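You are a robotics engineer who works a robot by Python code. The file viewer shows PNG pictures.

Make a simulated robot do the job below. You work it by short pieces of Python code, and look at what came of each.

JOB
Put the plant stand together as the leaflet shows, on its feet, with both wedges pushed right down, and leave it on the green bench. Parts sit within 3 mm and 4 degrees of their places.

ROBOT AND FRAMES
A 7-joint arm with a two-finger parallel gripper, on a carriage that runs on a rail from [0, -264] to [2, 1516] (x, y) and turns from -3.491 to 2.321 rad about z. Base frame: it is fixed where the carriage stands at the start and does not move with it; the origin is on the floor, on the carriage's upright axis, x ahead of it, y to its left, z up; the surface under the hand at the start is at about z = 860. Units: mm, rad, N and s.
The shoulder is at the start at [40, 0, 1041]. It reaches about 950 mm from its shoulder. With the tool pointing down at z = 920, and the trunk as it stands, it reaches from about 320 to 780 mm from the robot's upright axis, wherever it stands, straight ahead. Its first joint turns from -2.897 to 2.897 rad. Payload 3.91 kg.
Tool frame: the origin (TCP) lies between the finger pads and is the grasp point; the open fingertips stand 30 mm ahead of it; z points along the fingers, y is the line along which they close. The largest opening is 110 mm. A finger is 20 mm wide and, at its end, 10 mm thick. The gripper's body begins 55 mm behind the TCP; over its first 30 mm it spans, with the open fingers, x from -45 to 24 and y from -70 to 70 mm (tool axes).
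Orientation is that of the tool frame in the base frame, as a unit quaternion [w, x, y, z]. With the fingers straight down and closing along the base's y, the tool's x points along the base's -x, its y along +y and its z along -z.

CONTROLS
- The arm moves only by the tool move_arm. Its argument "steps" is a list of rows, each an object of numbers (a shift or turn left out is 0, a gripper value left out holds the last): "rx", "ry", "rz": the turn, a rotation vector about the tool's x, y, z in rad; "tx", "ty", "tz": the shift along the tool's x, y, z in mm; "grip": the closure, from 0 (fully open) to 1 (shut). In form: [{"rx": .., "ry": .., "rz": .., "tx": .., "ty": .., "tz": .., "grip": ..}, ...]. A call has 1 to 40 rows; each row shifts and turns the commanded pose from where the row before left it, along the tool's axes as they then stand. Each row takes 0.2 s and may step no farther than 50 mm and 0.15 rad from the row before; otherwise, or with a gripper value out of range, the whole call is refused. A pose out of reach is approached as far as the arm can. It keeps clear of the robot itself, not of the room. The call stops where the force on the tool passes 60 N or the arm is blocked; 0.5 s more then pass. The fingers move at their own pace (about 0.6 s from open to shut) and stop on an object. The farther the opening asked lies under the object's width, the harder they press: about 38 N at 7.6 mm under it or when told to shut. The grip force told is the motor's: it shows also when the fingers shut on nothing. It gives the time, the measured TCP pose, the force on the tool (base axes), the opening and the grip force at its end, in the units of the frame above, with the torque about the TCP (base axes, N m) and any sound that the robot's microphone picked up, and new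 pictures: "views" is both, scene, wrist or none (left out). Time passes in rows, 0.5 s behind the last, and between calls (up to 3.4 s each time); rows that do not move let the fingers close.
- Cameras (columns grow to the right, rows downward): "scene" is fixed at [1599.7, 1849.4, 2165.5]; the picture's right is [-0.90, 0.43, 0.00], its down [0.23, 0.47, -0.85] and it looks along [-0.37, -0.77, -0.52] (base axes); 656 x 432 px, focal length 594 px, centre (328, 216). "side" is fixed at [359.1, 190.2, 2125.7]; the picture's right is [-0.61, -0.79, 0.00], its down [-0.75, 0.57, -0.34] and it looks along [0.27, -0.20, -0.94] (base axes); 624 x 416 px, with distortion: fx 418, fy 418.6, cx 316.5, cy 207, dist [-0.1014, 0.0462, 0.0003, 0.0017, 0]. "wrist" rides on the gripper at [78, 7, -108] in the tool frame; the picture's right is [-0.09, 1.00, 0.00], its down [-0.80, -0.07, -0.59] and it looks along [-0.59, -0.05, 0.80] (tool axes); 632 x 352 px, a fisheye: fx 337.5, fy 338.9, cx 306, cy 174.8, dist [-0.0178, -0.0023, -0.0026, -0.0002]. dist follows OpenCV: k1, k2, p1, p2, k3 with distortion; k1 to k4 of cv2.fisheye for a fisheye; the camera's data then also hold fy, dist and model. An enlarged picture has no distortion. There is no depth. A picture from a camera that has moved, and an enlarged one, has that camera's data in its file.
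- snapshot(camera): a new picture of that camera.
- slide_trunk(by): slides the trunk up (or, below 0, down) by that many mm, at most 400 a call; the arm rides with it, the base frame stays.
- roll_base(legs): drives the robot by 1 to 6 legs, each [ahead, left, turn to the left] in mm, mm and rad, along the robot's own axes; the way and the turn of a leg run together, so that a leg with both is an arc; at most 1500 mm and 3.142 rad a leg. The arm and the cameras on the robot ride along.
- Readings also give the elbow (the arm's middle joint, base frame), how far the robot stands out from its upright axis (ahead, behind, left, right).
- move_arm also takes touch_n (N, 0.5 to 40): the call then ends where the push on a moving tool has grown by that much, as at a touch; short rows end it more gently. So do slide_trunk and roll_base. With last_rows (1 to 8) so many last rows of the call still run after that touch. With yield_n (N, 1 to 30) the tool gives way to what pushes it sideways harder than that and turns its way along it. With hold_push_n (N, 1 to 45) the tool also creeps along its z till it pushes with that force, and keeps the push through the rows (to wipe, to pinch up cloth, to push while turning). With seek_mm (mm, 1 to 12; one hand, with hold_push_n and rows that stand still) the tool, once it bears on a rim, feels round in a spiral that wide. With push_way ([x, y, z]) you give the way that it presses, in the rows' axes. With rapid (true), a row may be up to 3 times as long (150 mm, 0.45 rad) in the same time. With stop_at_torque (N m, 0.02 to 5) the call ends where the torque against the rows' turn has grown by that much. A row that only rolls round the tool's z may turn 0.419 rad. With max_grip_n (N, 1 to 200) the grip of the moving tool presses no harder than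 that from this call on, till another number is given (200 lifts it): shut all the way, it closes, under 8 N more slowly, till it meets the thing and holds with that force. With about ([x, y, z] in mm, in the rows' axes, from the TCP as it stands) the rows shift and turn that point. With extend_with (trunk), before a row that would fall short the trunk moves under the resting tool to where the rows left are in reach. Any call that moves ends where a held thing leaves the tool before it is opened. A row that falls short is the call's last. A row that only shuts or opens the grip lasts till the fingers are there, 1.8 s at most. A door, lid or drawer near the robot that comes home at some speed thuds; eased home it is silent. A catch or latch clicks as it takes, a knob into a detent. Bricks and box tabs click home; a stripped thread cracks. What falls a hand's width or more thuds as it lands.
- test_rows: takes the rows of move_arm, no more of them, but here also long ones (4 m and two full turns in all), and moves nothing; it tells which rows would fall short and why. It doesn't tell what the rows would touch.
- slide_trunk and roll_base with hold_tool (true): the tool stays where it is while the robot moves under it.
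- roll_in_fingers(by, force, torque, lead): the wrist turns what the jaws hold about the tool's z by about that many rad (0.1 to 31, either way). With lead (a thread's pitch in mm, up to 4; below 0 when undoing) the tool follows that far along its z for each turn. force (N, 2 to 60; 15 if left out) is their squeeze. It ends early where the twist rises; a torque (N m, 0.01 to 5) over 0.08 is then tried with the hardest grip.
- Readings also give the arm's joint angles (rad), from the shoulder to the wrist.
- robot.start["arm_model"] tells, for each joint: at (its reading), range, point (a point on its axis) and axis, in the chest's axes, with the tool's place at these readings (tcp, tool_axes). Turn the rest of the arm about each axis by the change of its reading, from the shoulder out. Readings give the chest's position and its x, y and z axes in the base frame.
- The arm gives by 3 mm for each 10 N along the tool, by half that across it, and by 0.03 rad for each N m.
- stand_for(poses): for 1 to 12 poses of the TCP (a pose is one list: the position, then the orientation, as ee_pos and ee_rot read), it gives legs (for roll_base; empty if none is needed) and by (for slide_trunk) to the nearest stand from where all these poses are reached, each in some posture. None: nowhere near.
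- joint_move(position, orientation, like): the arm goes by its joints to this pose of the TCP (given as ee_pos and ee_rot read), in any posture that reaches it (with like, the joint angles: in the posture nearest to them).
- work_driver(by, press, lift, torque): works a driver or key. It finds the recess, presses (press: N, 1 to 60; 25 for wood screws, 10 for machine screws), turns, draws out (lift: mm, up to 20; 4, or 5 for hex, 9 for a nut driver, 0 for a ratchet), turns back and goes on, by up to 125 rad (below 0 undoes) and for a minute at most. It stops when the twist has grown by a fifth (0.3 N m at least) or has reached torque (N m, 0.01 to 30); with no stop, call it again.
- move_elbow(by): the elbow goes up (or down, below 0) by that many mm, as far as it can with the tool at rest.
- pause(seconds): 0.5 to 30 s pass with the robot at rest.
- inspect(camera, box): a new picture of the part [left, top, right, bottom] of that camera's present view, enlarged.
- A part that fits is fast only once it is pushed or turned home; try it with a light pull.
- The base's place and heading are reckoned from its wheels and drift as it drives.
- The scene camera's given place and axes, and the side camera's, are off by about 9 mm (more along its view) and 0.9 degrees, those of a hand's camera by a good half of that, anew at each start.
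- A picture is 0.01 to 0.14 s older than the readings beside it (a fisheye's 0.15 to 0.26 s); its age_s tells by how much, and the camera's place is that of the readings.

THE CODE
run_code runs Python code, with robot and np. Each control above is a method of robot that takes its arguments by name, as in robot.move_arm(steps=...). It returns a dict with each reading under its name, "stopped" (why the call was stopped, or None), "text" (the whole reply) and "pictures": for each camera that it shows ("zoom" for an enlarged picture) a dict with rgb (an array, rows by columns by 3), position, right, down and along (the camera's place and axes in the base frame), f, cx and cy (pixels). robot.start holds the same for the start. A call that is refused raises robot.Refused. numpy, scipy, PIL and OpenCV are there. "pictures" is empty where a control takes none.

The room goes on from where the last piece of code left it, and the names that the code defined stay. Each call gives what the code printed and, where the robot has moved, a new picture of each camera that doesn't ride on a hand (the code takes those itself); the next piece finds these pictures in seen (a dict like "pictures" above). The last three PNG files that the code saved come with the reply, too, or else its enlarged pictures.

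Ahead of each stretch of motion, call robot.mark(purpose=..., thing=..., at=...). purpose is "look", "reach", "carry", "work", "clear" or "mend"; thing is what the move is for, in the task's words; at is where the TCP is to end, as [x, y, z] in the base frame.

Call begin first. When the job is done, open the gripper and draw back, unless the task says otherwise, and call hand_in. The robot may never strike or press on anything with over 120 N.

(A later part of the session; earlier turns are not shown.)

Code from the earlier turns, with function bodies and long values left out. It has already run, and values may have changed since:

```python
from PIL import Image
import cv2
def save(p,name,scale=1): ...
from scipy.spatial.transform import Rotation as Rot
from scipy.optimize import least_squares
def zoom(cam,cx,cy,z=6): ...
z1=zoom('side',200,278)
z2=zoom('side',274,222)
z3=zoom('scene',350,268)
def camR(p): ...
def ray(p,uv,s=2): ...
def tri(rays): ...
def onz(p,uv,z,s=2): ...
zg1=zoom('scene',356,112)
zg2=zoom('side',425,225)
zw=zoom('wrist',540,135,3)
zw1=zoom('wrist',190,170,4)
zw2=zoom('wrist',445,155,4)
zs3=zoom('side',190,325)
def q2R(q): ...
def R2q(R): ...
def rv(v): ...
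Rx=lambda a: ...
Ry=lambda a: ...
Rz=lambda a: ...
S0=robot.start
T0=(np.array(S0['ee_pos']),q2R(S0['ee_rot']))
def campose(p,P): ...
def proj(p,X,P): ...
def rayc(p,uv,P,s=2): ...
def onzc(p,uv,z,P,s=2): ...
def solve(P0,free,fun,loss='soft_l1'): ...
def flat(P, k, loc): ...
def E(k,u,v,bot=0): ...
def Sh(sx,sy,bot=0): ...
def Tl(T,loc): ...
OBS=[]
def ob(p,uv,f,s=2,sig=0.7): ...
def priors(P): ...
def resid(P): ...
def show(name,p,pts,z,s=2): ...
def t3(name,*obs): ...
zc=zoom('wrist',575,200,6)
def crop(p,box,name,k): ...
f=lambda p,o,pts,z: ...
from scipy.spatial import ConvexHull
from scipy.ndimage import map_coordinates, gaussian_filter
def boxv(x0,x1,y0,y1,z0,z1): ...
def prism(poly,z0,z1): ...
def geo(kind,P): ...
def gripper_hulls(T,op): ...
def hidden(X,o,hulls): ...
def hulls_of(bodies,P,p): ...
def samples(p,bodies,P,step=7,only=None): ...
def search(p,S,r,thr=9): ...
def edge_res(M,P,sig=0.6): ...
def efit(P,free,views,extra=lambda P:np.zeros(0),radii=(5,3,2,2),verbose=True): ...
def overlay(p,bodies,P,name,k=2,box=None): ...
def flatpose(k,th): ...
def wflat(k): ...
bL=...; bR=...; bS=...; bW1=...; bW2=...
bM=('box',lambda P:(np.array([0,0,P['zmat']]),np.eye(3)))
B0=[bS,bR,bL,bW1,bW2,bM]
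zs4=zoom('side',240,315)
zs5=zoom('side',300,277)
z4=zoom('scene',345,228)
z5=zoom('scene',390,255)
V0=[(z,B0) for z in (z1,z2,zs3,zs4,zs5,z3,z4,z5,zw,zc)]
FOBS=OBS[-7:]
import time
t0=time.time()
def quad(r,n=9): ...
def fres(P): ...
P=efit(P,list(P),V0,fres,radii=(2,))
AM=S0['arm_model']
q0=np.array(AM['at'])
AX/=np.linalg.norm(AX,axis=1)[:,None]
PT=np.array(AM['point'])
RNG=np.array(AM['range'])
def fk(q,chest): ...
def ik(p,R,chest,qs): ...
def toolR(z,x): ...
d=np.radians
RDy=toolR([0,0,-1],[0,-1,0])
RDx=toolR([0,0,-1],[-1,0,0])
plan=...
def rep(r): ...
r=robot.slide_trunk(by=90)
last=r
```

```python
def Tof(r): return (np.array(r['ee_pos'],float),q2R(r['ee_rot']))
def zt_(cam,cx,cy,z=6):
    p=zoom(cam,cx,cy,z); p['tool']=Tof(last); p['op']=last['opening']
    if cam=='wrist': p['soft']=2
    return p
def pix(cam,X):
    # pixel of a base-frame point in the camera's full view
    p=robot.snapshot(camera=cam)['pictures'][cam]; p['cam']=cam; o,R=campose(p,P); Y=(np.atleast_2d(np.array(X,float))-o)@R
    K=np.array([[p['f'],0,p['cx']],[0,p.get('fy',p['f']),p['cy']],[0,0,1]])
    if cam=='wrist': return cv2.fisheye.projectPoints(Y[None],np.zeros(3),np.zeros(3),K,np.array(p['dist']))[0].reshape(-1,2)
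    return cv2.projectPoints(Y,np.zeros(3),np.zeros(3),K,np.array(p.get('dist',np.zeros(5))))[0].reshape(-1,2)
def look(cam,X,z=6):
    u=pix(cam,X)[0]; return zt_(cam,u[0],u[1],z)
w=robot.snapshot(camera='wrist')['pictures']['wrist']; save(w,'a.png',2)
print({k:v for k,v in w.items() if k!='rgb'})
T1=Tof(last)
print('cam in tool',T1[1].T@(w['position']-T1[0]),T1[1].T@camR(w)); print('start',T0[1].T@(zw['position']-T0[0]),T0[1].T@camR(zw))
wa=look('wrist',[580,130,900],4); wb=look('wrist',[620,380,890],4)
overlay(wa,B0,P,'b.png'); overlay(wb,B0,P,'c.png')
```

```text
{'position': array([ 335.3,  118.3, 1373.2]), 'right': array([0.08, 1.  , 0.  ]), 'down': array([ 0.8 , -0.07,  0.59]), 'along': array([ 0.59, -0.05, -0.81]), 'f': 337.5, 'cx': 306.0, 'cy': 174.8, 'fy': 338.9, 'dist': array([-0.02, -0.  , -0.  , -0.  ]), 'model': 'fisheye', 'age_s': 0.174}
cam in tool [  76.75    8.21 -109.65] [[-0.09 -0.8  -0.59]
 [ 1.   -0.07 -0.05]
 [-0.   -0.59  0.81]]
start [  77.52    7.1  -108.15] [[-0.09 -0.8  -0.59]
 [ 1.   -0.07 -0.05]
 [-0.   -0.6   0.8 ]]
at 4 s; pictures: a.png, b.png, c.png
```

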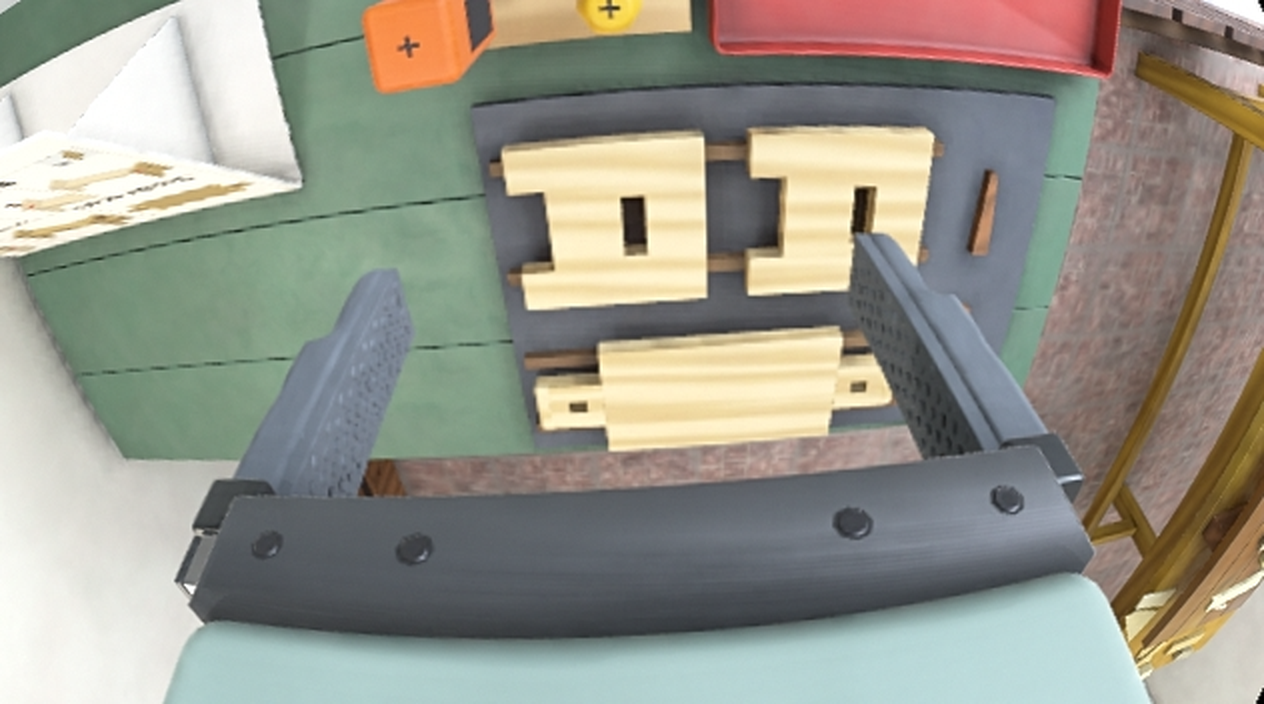

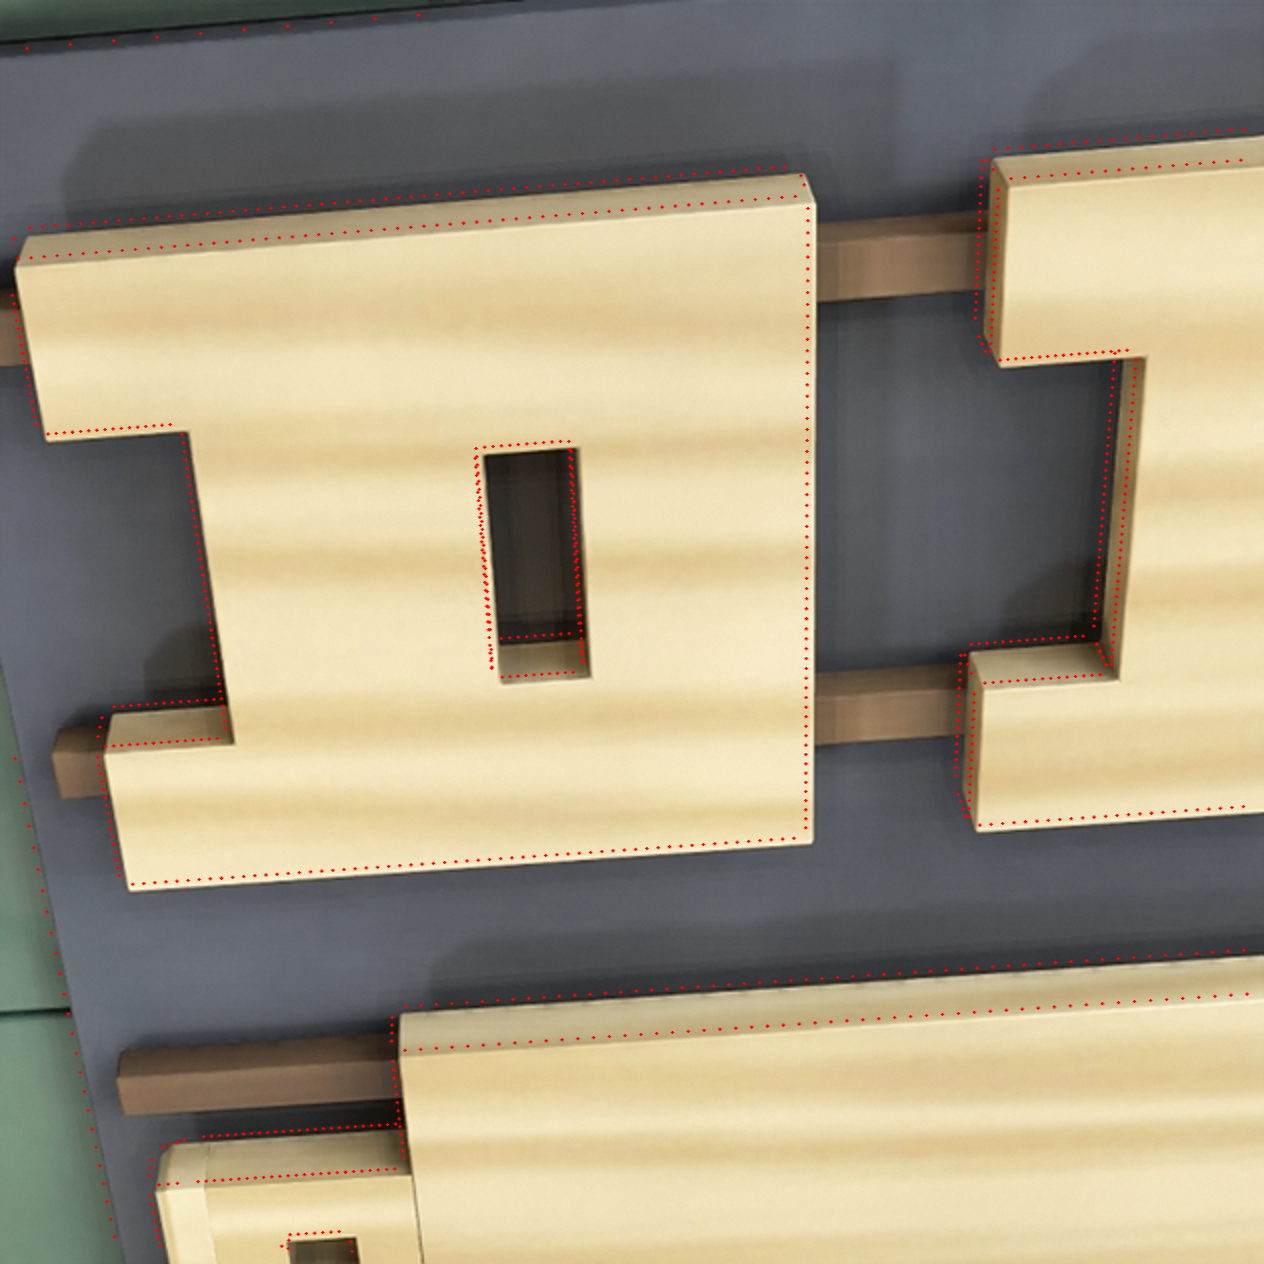

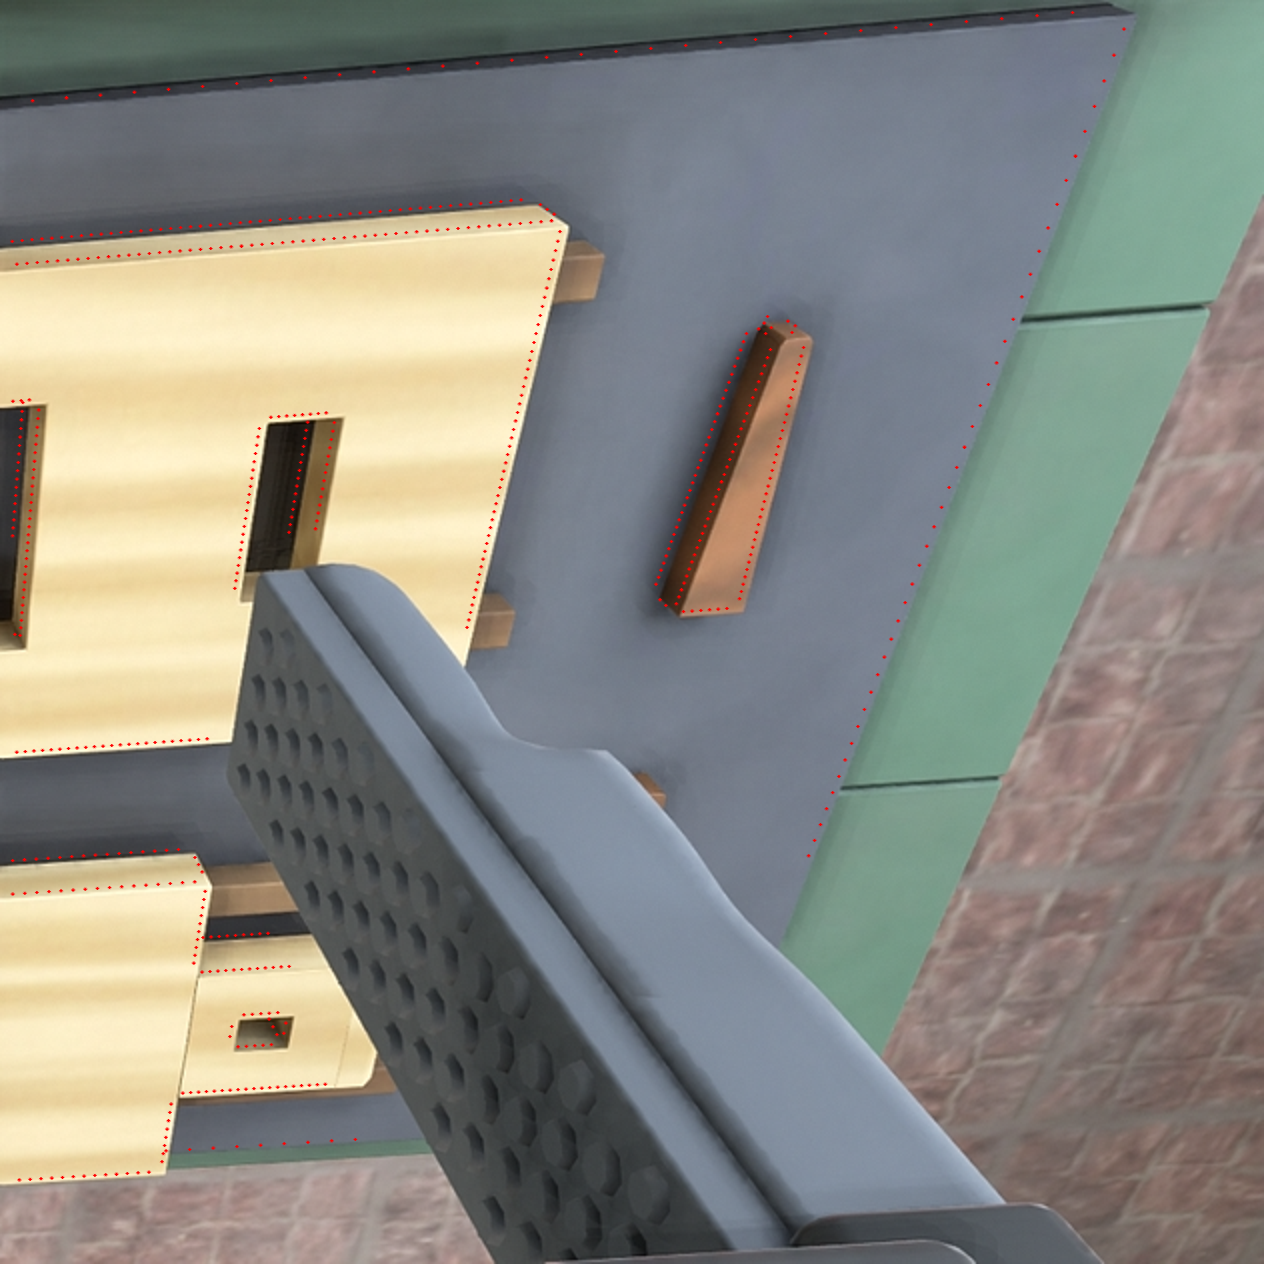

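```python
from scipy.interpolate import PchipInterpolator, CubicSpline
from scipy.spatial.transform import Slerp, RotationSpline
CMD=[np.array([412.1,110.3,1264.1]),Rz(-0.0034)@RDx]; GRIP=[0.0]
def dense(wps,start=None):
    W=[tuple(start or CMD)]+[(np.array(p,float),R) for p,R in wps]
    s=np.cumsum([0]+[max(np.linalg.norm(b[0]-a[0]),300*Rot.from_matrix(b[1]@a[1].T).magnitude(),1e-3) for a,b in zip(W,W[1:])])
    u=np.linspace(0,s[-1],400); u[-1]=s[-1]
    pos=PchipInterpolator(s,np.array([w[0] for w in W]))(u)
    Rs=Slerp(s,Rot.from_matrix([w[1] for w in W]))(u)
    return pos,Rs
def timed(pos,Rs,v=42,w=.13,ease=2.0):
    c=np.r_[0,np.cumsum(np.maximum(np.linalg.norm(np.diff(pos,axis=0),axis=1)/v,(Rs[1:]*Rs[:-1].inv()).magnitude()/w)+1e-9)]
    n=max(1,int(np.ceil(c[-1]+ease*min(1,c[-1]))))
    sp=np.minimum(1,np.minimum(np.arange(n)+1,n-np.arange(n))/(ease+1)); t=np.cumsum(sp)/sp.sum()*c[-1]; t[-1]=c[-1]
    Pn=np.array([np.interp(t,c,pos[:,i]) for i in range(3)]).T; Rn=Slerp(c,Rs)(t).as_matrix()
    return list(zip(Pn,Rn))
def torows(poses,grip=None,gspan=(0,1)):
    rows=[];p,R=CMD; n=len(poses)
    for i,(p2,R2) in enumerate(poses):
        t=R.T@(p2-p); r=Rot.from_matrix(R.T@R2).as_rotvec()
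        row=dict(tx=float(t[0]),ty=float(t[1]),tz=float(t[2]),rx=float(r[0]),ry=float(r[1]),rz=float(r[2]))
        if grip is not None and (i+1)/n>gspan[0]: row['grip']=float(grip)
        rows.append(row); p,R=p2,R2
    return rows
LOG=[]
def run(poses,grip=None,gspan=(0,1),hold=0,test=False,**kw):
    global last
    rows=torows(poses,grip,gspan)+[{'tx':0.0}]*hold
    if test:
        r=robot.test_rows(steps=rows); print(len(rows),'rows:',r['text']); return r
    r=robot.move_arm(steps=rows,**kw); last=r; rep(r)
    if grip is not None: GRIP[0]=grip
    T=Tof(r)
    if poses and r['stopped'] is None: CMD[:]=[poses[-1][0].copy(),poses[-1][1].copy()]
    elif r['stopped'] is not None: CMD[:]=list(T); print(r['text'])
    print('  meas-cmd',(T[0]-CMD[0]).round(1),np.degrees(Rot.from_matrix(T[1]@CMD[1].T).as_rotvec()).round(2),'deg')
    LOG.append((r,list(CMD))); return r
def go(wps,v=42,w=.13,ease=2.0,**kw): return run(timed(*dense(wps),v=v,w=w,ease=ease),**kw)
def setgrip(g,**kw):
    global last
    r=robot.move_arm(steps=[{'grip':float(g)}],**kw); last=r; GRIP[0]=g; rep(r); return r
G=lambda op:1-op/110
RS=Rx(d(-45))@RDy
gS=np.array([741,327.5,912.])
pre=gS+np.array([0,16,36])
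wps=[([620,270,1120],Slerp([0,1],Rot.from_matrix([CMD[1],RS]))(.6).as_matrix()),(pre+[-8,14,40],RS),(pre,RS)]
go(wps,test=True)
robot.mark(purpose='reach',thing='shelf',at=pre.tolist())
r=go(wps,grip=G(72),gspan=(.4,1))
```

```text
17 rows: every row is in reach
t 7.7 stopped: None | pos [737.7, 345.4, 949.7] rot [0.269, 0.656, -0.652, 0.27] | F [0.1, 0.4, 0.3] M [0.01, 0.0, 0.02] | open 71.8 0.2 | q [-0.211, 1.269, 0.08, 0.73, -0.838, 1.45, -1.087]
  meas-cmd [-3.3  1.9  1.7] [0.21 0.05 0.33] deg
at 8 s; pictures: scene, side
```

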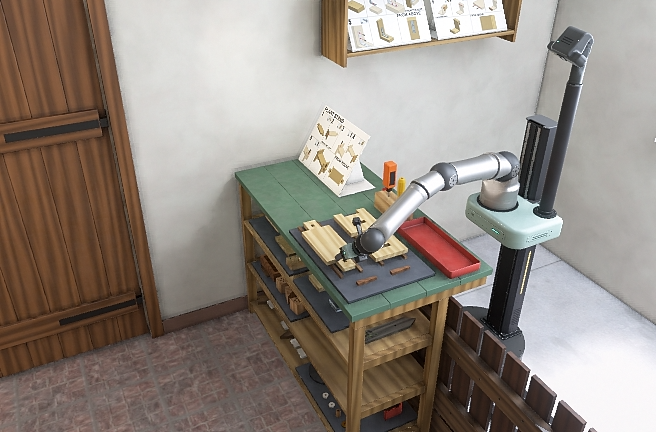

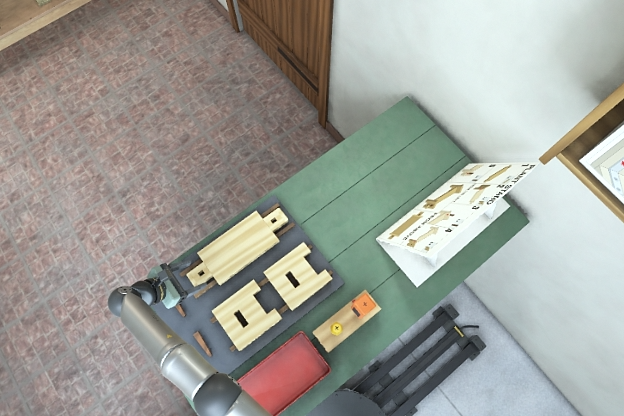

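```python
print(last['text'])
w=robot.snapshot(camera='wrist')['pictures']['wrist']; save(w,'a.png',2)
T2=Tof(last); print('cam in tool',T2[1].T@(w['position']-T2[0]))
wc=look('wrist',[740,320,899],2.6); wd=look('wrist',[600,310,899],3)
sg=look('scene',[740,380,980],5); sdg=look('side',[740,370,960],5)
overlay(wc,B0,P,'b.png'); save(sdg,'c.png',2)
```

```text
t: 7.7
ee_pos: [737.7, 345.4, 949.7]
ee_rot: [0.269, 0.656, -0.652, 0.27]
ft_force: [0.1, 0.4, 0.3]
wrist_torque: [0.01, 0.0, 0.02]
opening: 71.8
gripper_force: 0.2
joint angles: [-0.211, 1.269, 0.08, 0.73, -0.838, 1.45, -1.087]
elbow: [406.1, 400.5, 1207.5]
joints allow a turn about the tool's z of: [4.363, -1.92]
trunk travel left (down, up): [-576.0, 14.0]
robot x, y, heading: [1.2, 318.5, 0.008]
stands out: [793.0, 209.0, 1408.0, 793.0]
chest position: [1.3, 317.5, 1131.0]
chest axes: [[1.0, 0.0034, 0.0], [-0.0034, 1.0, 0.0001], [0.0, -0.0001, 1.0]]
cam in tool [  75.88    5.48 -107.56]
at 8 s; pictures: a.png, b.png, c.png
```

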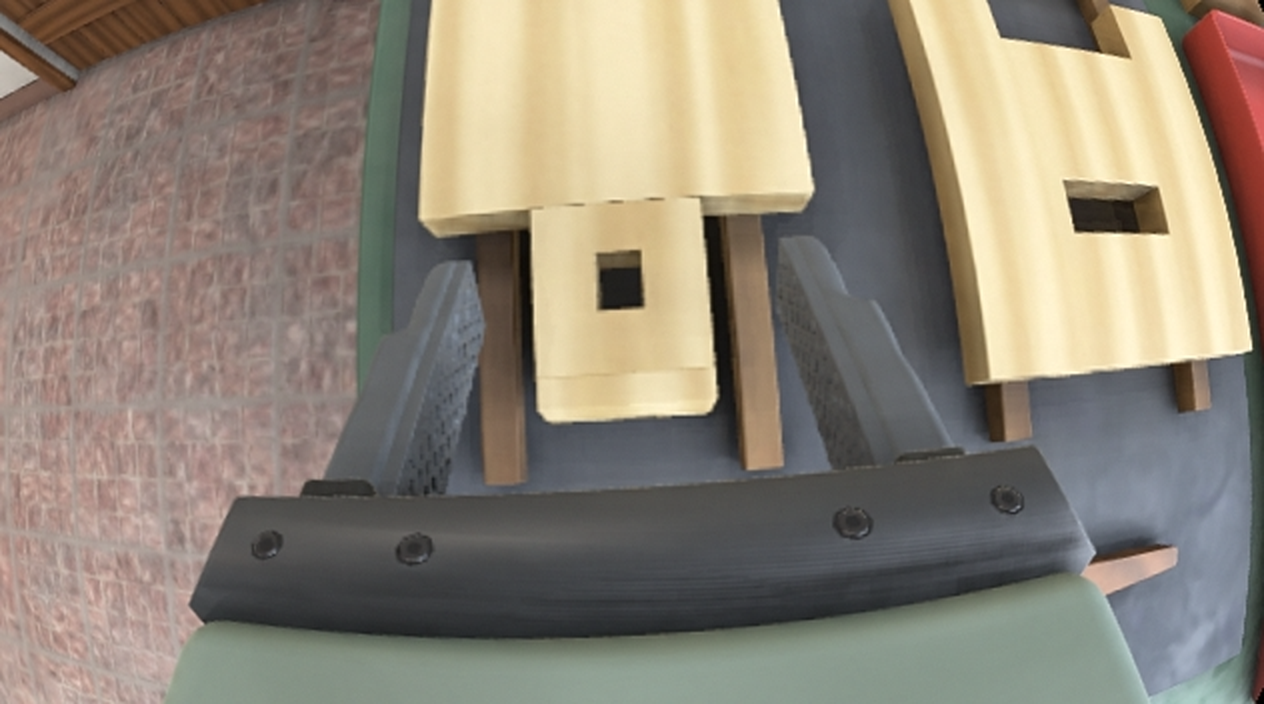

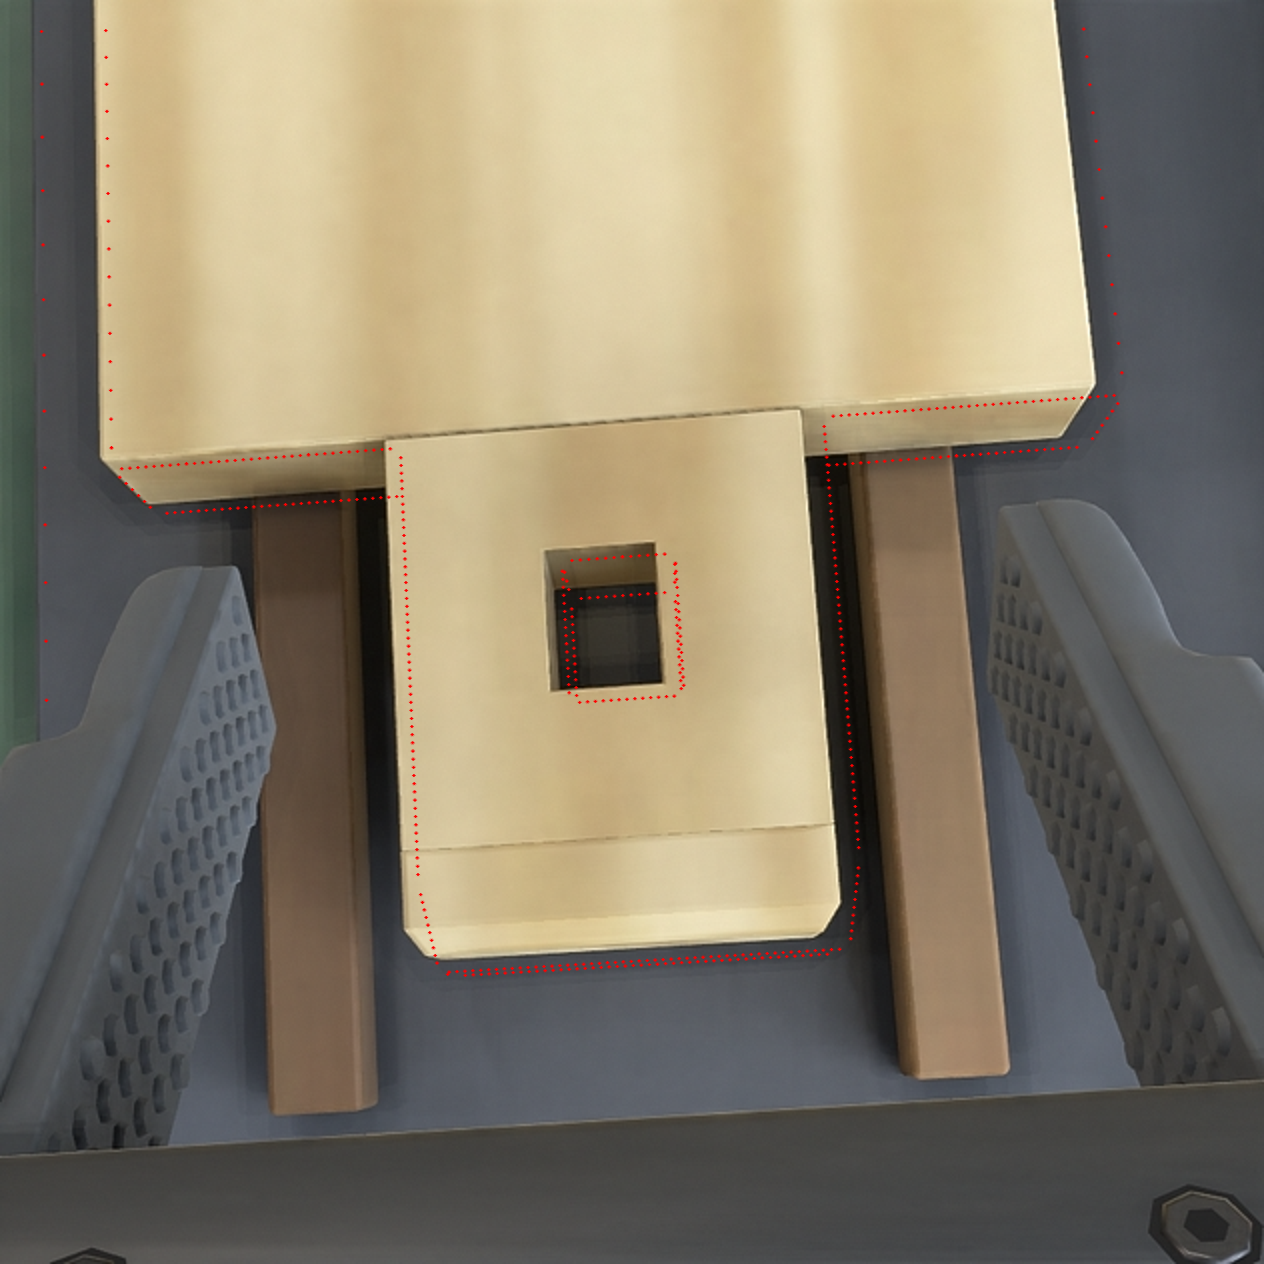

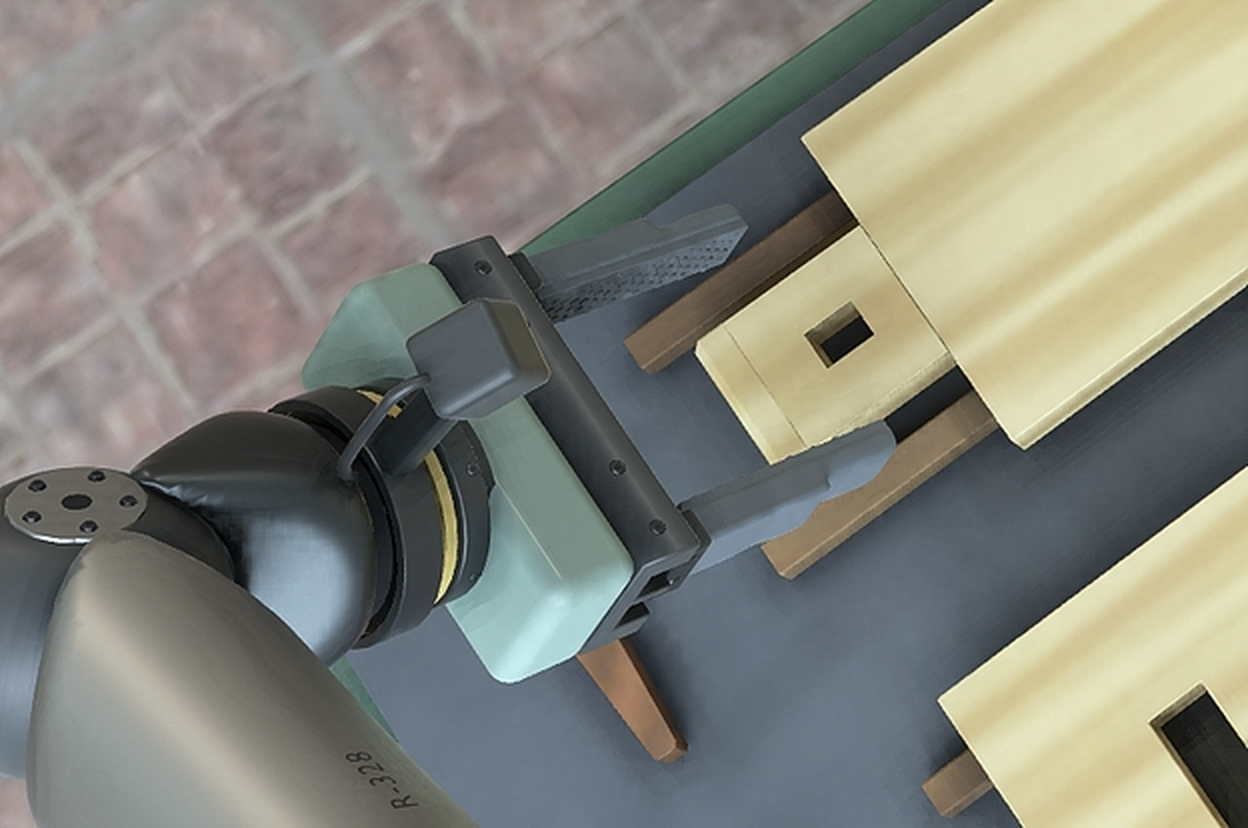

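```python
MR=Rot.from_matrix([T0[1].T@camR(zw),T1[1].T@camR(wa),T2[1].T@camR(wc)]).mean().as_matrix(); MP=np.array([77.5,7.0,-108.3])
def toolpose(p,P):
    o,R=p['tool']; e=P.get(p.get('ep'))
    if e is None: return o,R
    return o+e[:3],rv(np.radians(e[3:]))@R
def campose(p,P):
    c=P[p['cam']]
    if p['cam']=='wrist':
        o,R=toolpose(p,P); return o+R@(MP+MR@c[:3]),R@MR@rv(np.radians(c[3:]))
    if 'R0' not in p: p['R0']=camR(p)
    R=p['R0']; return np.array(p['position'],float)+R@c[:3],R@rv(np.radians(c[3:]))
def avg_tool(T,w):
    R2=camR(w)@MR.T; Rm=Rot.from_matrix([T[1],R2]).mean().as_matrix()
    return (.6*T[0]+.4*(w['position']-Rm@MP),Rm)
for zs,T,ep in (((zw,zw1,zw2,zc,zg1,zg2),T0,'e0'),((wa,wb),T1,'e1'),((wc,wd,sg,sdg),T2,'e2')):
    Ta=avg_tool(T,zs[0]); P[ep]=np.zeros(6); print(ep,(Ta[0]-T[0]).round(1),np.degrees(Rot.from_matrix(camR(zs[0])@MR.T@T[1].T).as_rotvec()).round(2))
    for z in zs: z['tool']=Ta; z['ep']=ep
def TL_(p,loc):
    def f(P):
        o,R=toolpose(p,P); return o+R@np.array(loc,float)
    return f
FOBS=[]
def fob(p,uv,loc,s,sig): FOBS.append((p,np.array(uv)/s,TL_(p,loc),sig))
h=109.8/2
fob(zw1,(566,291),[10,-h,30],1.5,3); fob(zw1,(622,463),[-10,-h,30],1.5,3); fob(zw2,(325,299),[10,h,30],1.5,3); fob(zw2,(295,469),[-10,h,30],1.5,3)
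fob(zg1,(732,723),[0,h+9,30],2,2); fob(zg1,(570,603),[0,-h,30],2,1.5); fob(zg2,(438,648),[0,h+9,29],2,3)
h=71.9/2
for uv,loc in (((239,568),[10,-h,30]),((276,725),[-10,-h,30]),((1000,506),[10,h,30]),((987,665),[-10,h,30])): fob(wc,uv,loc,2,2.5)
fob(sdg,(747,226),[10,-h,30],2,2)
EPS={'e0':[3,3,.7,.12,.12,.3],'e1':[.7,.7,.7,.12,.12,.12],'e2':[.7,.7,.7,.12,.12,.12]}
def fres(P): return np.r_[quad(np.concatenate([(proj(p,f(P),P)[0]-uv)/sig for p,uv,f,sig in FOBS]),4),quad(priors(P),25),quad([(P['SL']-220)/.3,(P['EW']-140)/.3]),quad(np.concatenate([P[k]/v for k,v in EPS.items()]))]
P=efit(P,['e1'],[(wa,B0),(wb,B0)],lambda P:P['e1']/5,radii=(10,5,3))
P=efit(P,['e2'],[(wc,B0),(wd,B0)],lambda P:P['e2']/5,radii=(16,9,5,3))
V1=V0+[(z,B0) for z in (wa,wb,wc,wd)]
P=efit(P,list(P),V1,fres,radii=(2.5,2))
print([ (proj(p,f(P),P)[0]-uv).round(1) for p,uv,f,sig in FOBS])
overlay(wc,B0,P,'b.png'); overlay(wd,B0,P,'c.png')
```

```text
e0 [ 0.1  0.  -0. ] [ 0.   -0.19  0.03]
e1 [0.2 0.5 0.5] [ 0.02  0.14 -0.01]
e2 [ 0.6  0.2 -0.7] [-0.05 -0.02  0.  ]
n 1062 med|e| px 0.07 [650, 412]
  e1 [-1.29 -1.04 -0.5   0.04  0.02 -0.  ] +- [0.21 0.25 0.24 0.03 0.04 0.02]
n 644 med|e| px 0.1 [216, 428]
  e2 [-1.19  2.44  1.55 -0.    0.07 -0.05] +- [0.05 0.06 0.11 0.03 0.03 0.02]
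n 6066 med|e| px 0.08 [288, 256, 279, 338, 330, 544, 584, 583, 608, 559, 647, 408, 215, 427]
  scene [-4.86  4.4   1.22  0.27  1.57  0.32] +- [1.05 1.03 2.46 0.02 0.02 0.01]
  side [ 4.89  2.35  4.36 -0.23  0.27  0.52] +- [1.28 1.28 1.25 0.05 0.05 0.02]
  wrist [-5.08 -3.67 -2.53 -0.01  0.32 -0.05] +- [0.31 0.31 0.6  0.07 0.08 0.07]
  ztop 899.35 +- 0.81
  S [741.22 183.93  -0.01] +- [0.57 0.9  0.02]
  R [561.24 113.34  -0.03] +- [0.54 0.91 0.02]
  L [561.26 298.33  -0.01] +- [0.54 0.91 0.02]
  EW 139.76 +- 0.15
  NW 70.21 +- 0.1
  MW 50.97 +- 0.1
  MH 18.95 +- 0.06
  Etop 55.64 +- 0.07
  Efoot 94.21 +- 0.11
  ND 28.02 +- 0.06
  ET 17.24 +- 0.04
  SW 119.81 +- 0.13
  SL 219.95 +- 0.23
  ST 17.24 +- 0.07
  TW 50.07 +- 0.07
  TL 62.08 +- 0.1
  CH 1.67 +- 0.08
  HW 13.24 +- 0.1
  H0 15.22 +- 0.08
  H1 32.19 +- 0.1
  WH 17.67 +- 0.09
  WT 8.06 +- 0.1
  WL 79.88 +- 0.18
  WZ 12.08 +- 0.06
  zmat 869.36 +- 0.82
  W1 [751.25 429.16   0.07] +- [0.58 0.94 0.09]
  W2 [611.24 429.16   0.08] +- [0.55 0.94 0.08]
  mat [461.47 820.94  -5.42 494.01] +- [0.55 0.61 0.93 0.96]
  e0 [ 1.35 -0.34 -0.2  -0.03 -0.08  0.04] +- [0.62 0.99 0.55 0.07 0.07 0.08]
  e1 [-0.21 -1.27 -0.81 -0.02  0.05  0.01] +- [0.56 0.9  0.58 0.07 0.08 0.08]
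  e2 [ 0.13  1.49  1.49 -0.02  0.06 -0.01] +- [0.56 0.93 0.64 0.07 0.08 0.07]
[array([ 3.7, -4.2]), array([4.2, 0.1]), array([-2.9, -1.8]), array([-1.3,  3.2]), array([ 1.2, -1.9]), array([ 1.4, -1.1]), array([ 3.9, -1.6]), array([ 1.7, -3.6]), array([3.3, 3.4]), array([-1.4, -1.8]), array([-1.5,  7.9]), array([-1.7,  1.3])]
at 8 s; pictures: b.png, c.png
```

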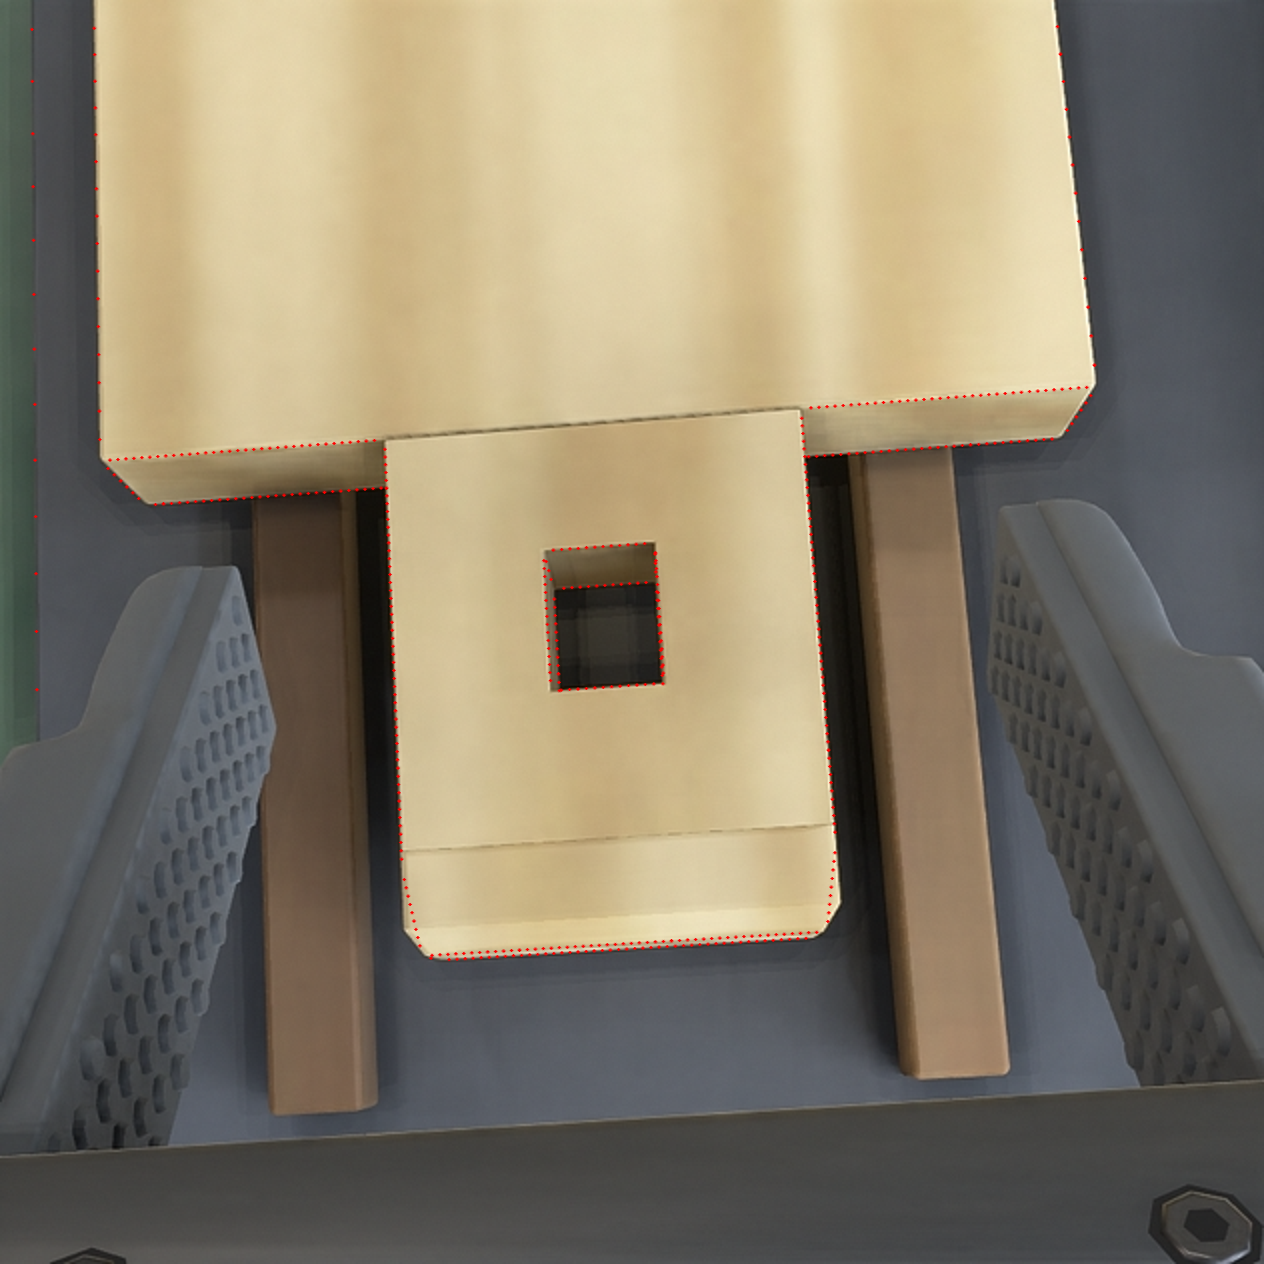

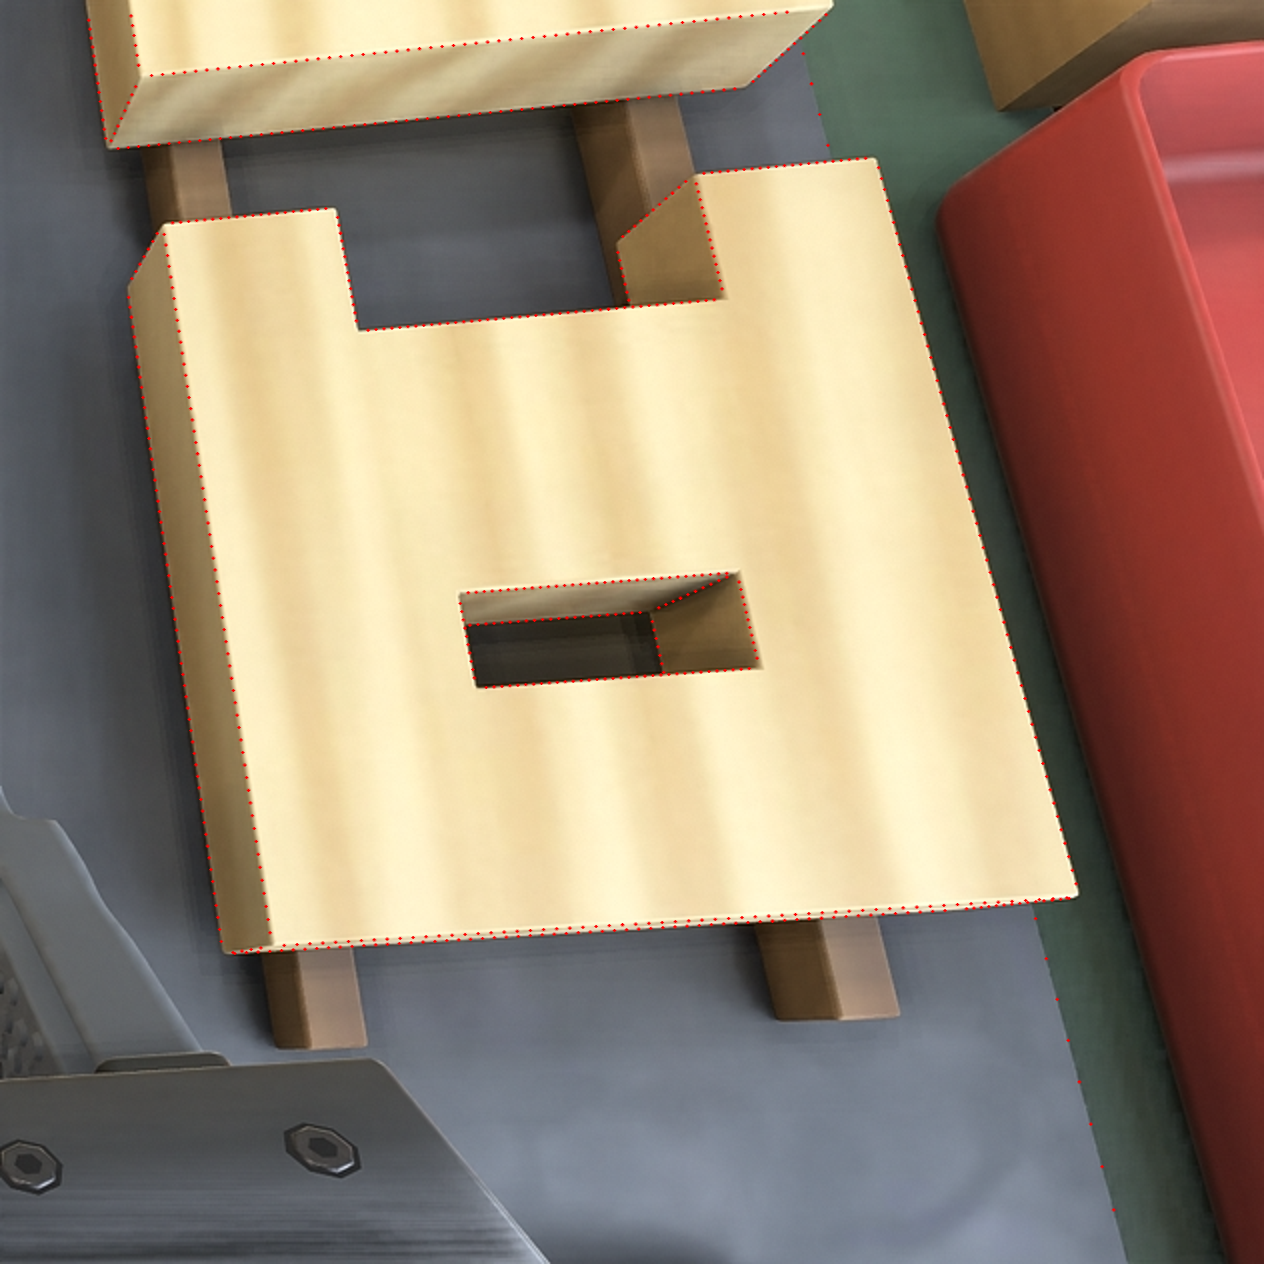

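```python
import inspect as _i
_geo=geo
def geo(kind,P):
    e,v=_geo(kind,P)
    if kind=='shelf':
        c=P['SL']/2+P['TL']-10; m=abs(abs(e[:,:,1])-c)<1e-6; e=e.copy(); e[:,:,1][m]+=np.sign(e[:,:,1][m])*8
    return e,v
P['CH']=1.9
CMD[:]=list(toolpose(wc,P)); print(CMD[0])
gS=np.array([P['S'][0],P['S'][1]+110+32.3,P['ztop']+13.0])
robot.mark(purpose='reach',thing='shelf',at=gS.tolist())
go([(gS+[0,4,12],RS),(gS,RS)],v=16,ease=1)
setgrip(1)
we=look('wrist',[741,315,899],2.6); we['ep']='e3'; P['e3']=np.zeros(6)
P=efit(P,['e3'],[(we,B0,[0])],lambda P:P['e3']/3,radii=(16,9,5,3)); print(toolpose(we,P)[0],gS)
overlay(we,B0,P,'a.png')
```

```text
[738.44 347.12 950.53]
t 8.9 stopped: None | pos [742.4, 326.3, 911.8] rot [0.269, 0.655, -0.652, 0.271] | F [-0.8, -0.2, 3.2] M [-0.04, 0.04, -0.03] | open 71.8 0.0 | q [-0.188, 1.332, 0.068, 0.705, -0.845, 1.401, -1.08]
  meas-cmd [ 1.2  0.1 -0.6] [ 0.1  -0.06  0.29] deg
t 9.9 stopped: None | pos [742.6, 326.4, 911.6] rot [0.267, 0.655, -0.652, 0.274] | F [-0.9, -0.2, 2.8] M [0.15, -0.1, 0.04] | open 49.8 38.4 | q [-0.19, 1.33, 0.065, 0.71, -0.846, 1.396, -1.073]
Traceback (most recent call last):
  File "code15", line 13, in look
    u=pix(cam,X)[0]; return zt_(cam,u[0],u[1],z)
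      ~~~^^^^^^^
  File "code15", line 8, in pix
    p=robot.snapshot(camera=cam)['pictures'][cam]; p['cam']=cam; o,R=campose(p,P); Y=(np.atleast_2d(np.array(X,float))-o)@R
                                                                     ~~~~~~~^^^^^
  File "code18", line 9, in campose
    o,R=toolpose(p,P); return o+R@(MP+MR@c[:3]),R@MR@rv(np.radians(c[3:]))
        ~~~~~~~~^^^^^
  File "code18", line 3, in toolpose
    o,R=p['tool']; e=P.get(p.get('ep'))
        ~^^^^^^^^
KeyError: 'tool'
at 10 s; pictures: scene, side
```

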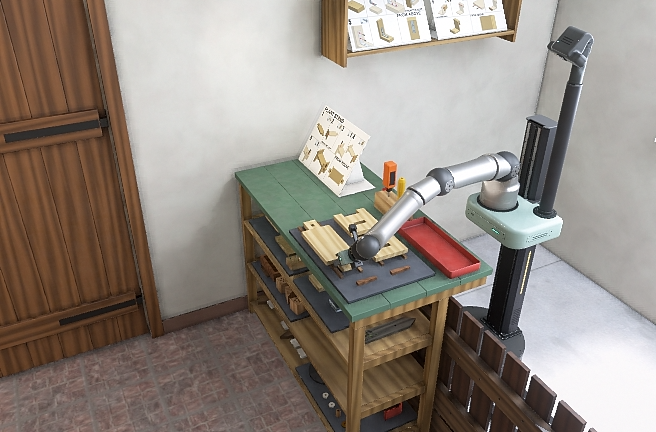

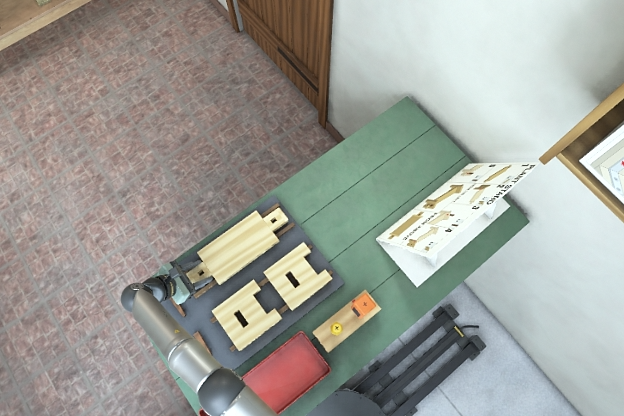

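```python
def pix(cam,X):
    p=robot.snapshot(camera=cam)['pictures'][cam]; p['cam']=cam; p['tool']=Tof(last); o,R=campose(p,P); Y=(np.atleast_2d(np.array(X,float))-o)@R
    K=np.array([[p['f'],0,p['cx']],[0,p.get('fy',p['f']),p['cy']],[0,0,1]])
    if cam=='wrist': return cv2.fisheye.projectPoints(Y[None],np.zeros(3),np.zeros(3),K,np.array(p['dist']))[0].reshape(-1,2)
    return cv2.projectPoints(Y,np.zeros(3),np.zeros(3),K,np.array(p.get('dist',np.zeros(5))))[0].reshape(-1,2)
NEP=[2]
def wlook(X,z=2.6,same=None):
    p=look('wrist',X,z)
    if same is None:
        NEP[0]+=1; p['ep']='e%d'%NEP[0]; P[p['ep']]=np.zeros(6); p['tool']=avg_tool(p['tool'],p)
    else: p['ep']=same['ep']; p['tool']=same['tool']
    return p
def free6(k,T): # a part at pose T, nudged by P[k]
    P[k]=np.zeros(6)
    return lambda P:(T[0]+P[k][:3],rv(np.radians(P[k][3:]))@T[1])
def inv(T): return (-T[1].T@T[0],T[1].T)
def mul(A,B): return (A[0]+A[1]@B[0],A[1]@B[1])
def about(T,c,R): c=np.array(c,float); return (c+R@(T[0]-c),R@T[1])
def ang(R,R0=np.eye(3)): return np.degrees(Rot.from_matrix(R@R0.T).as_rotvec()).round(2)
we=wlook([741,315,899])
P=efit(P,[we['ep']],[(we,B0,[0])],lambda P:P[we['ep']]/3,radii=(16,9,5,3)); print(toolpose(we,P)[0],gS,ang(toolpose(we,P)[1],RS))
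HS=mul(inv(toolpose(we,P)),bS[1](P))   # shelf in the hand
overlay(we,B0,P,'a.png')
piv=[741,13,881.5]; Tg=tuple(CMD)
poses=[about(Tg,piv,Rx(d(a))) for a in (1,3,6,10,15,20,25,29,32,34,35)]
robot.mark(purpose='carry',thing='shelf',at=poses[-1][0].tolist())
r=run(poses,hold=2)
wf=wlook(mul(tuple(CMD),HS)[0]+mul(tuple(CMD),HS)[1]@[0,130,9])
fS=free6('d',mul(toolpose(wf,P),HS))
P=efit(P,['d'],[(wf,[('shelf',fS)])],lambda P:P['d']/10,radii=(16,9,5,3))
overlay(wf,[('shelf',fS)],P,'b.png'); save(look('scene',[741,120,950],4),'c.png',2)
```

```text
n 183 med|e| px 0.12 [183]
  e3 [-1.76 -0.26  0.33  0.3   0.03  0.19] +- [0.09 0.08 0.2  0.17 0.18 0.06]
[740.69 326.12 912.24] [741.22 326.23 912.35] [ 0.33 -0.34  0.59]
t 12.8 stopped: None | pos [741.7, 251.6, 1086.4] rot [0.06, 0.705, -0.704, 0.064] | F [0.7, 0.5, -2.7] M [0.35, 0.02, 0.0] | open 49.8 37.8 | q [0.171, 1.011, 0.353, 0.737, -0.476, 1.44, -1.48]
  meas-cmd [ 0.5 -0.3 -0. ] [-0.06 -0.32  0.11] deg
n 182 med|e| px 0.14 [182]
  d [ 0.82  0.97 -1.41  0.73 -0.18  0.32] +- [0.15 0.24 0.39 0.19 0.17 0.08]
at 13 s; pictures: scene, side, a.png, b.png, c.png
```

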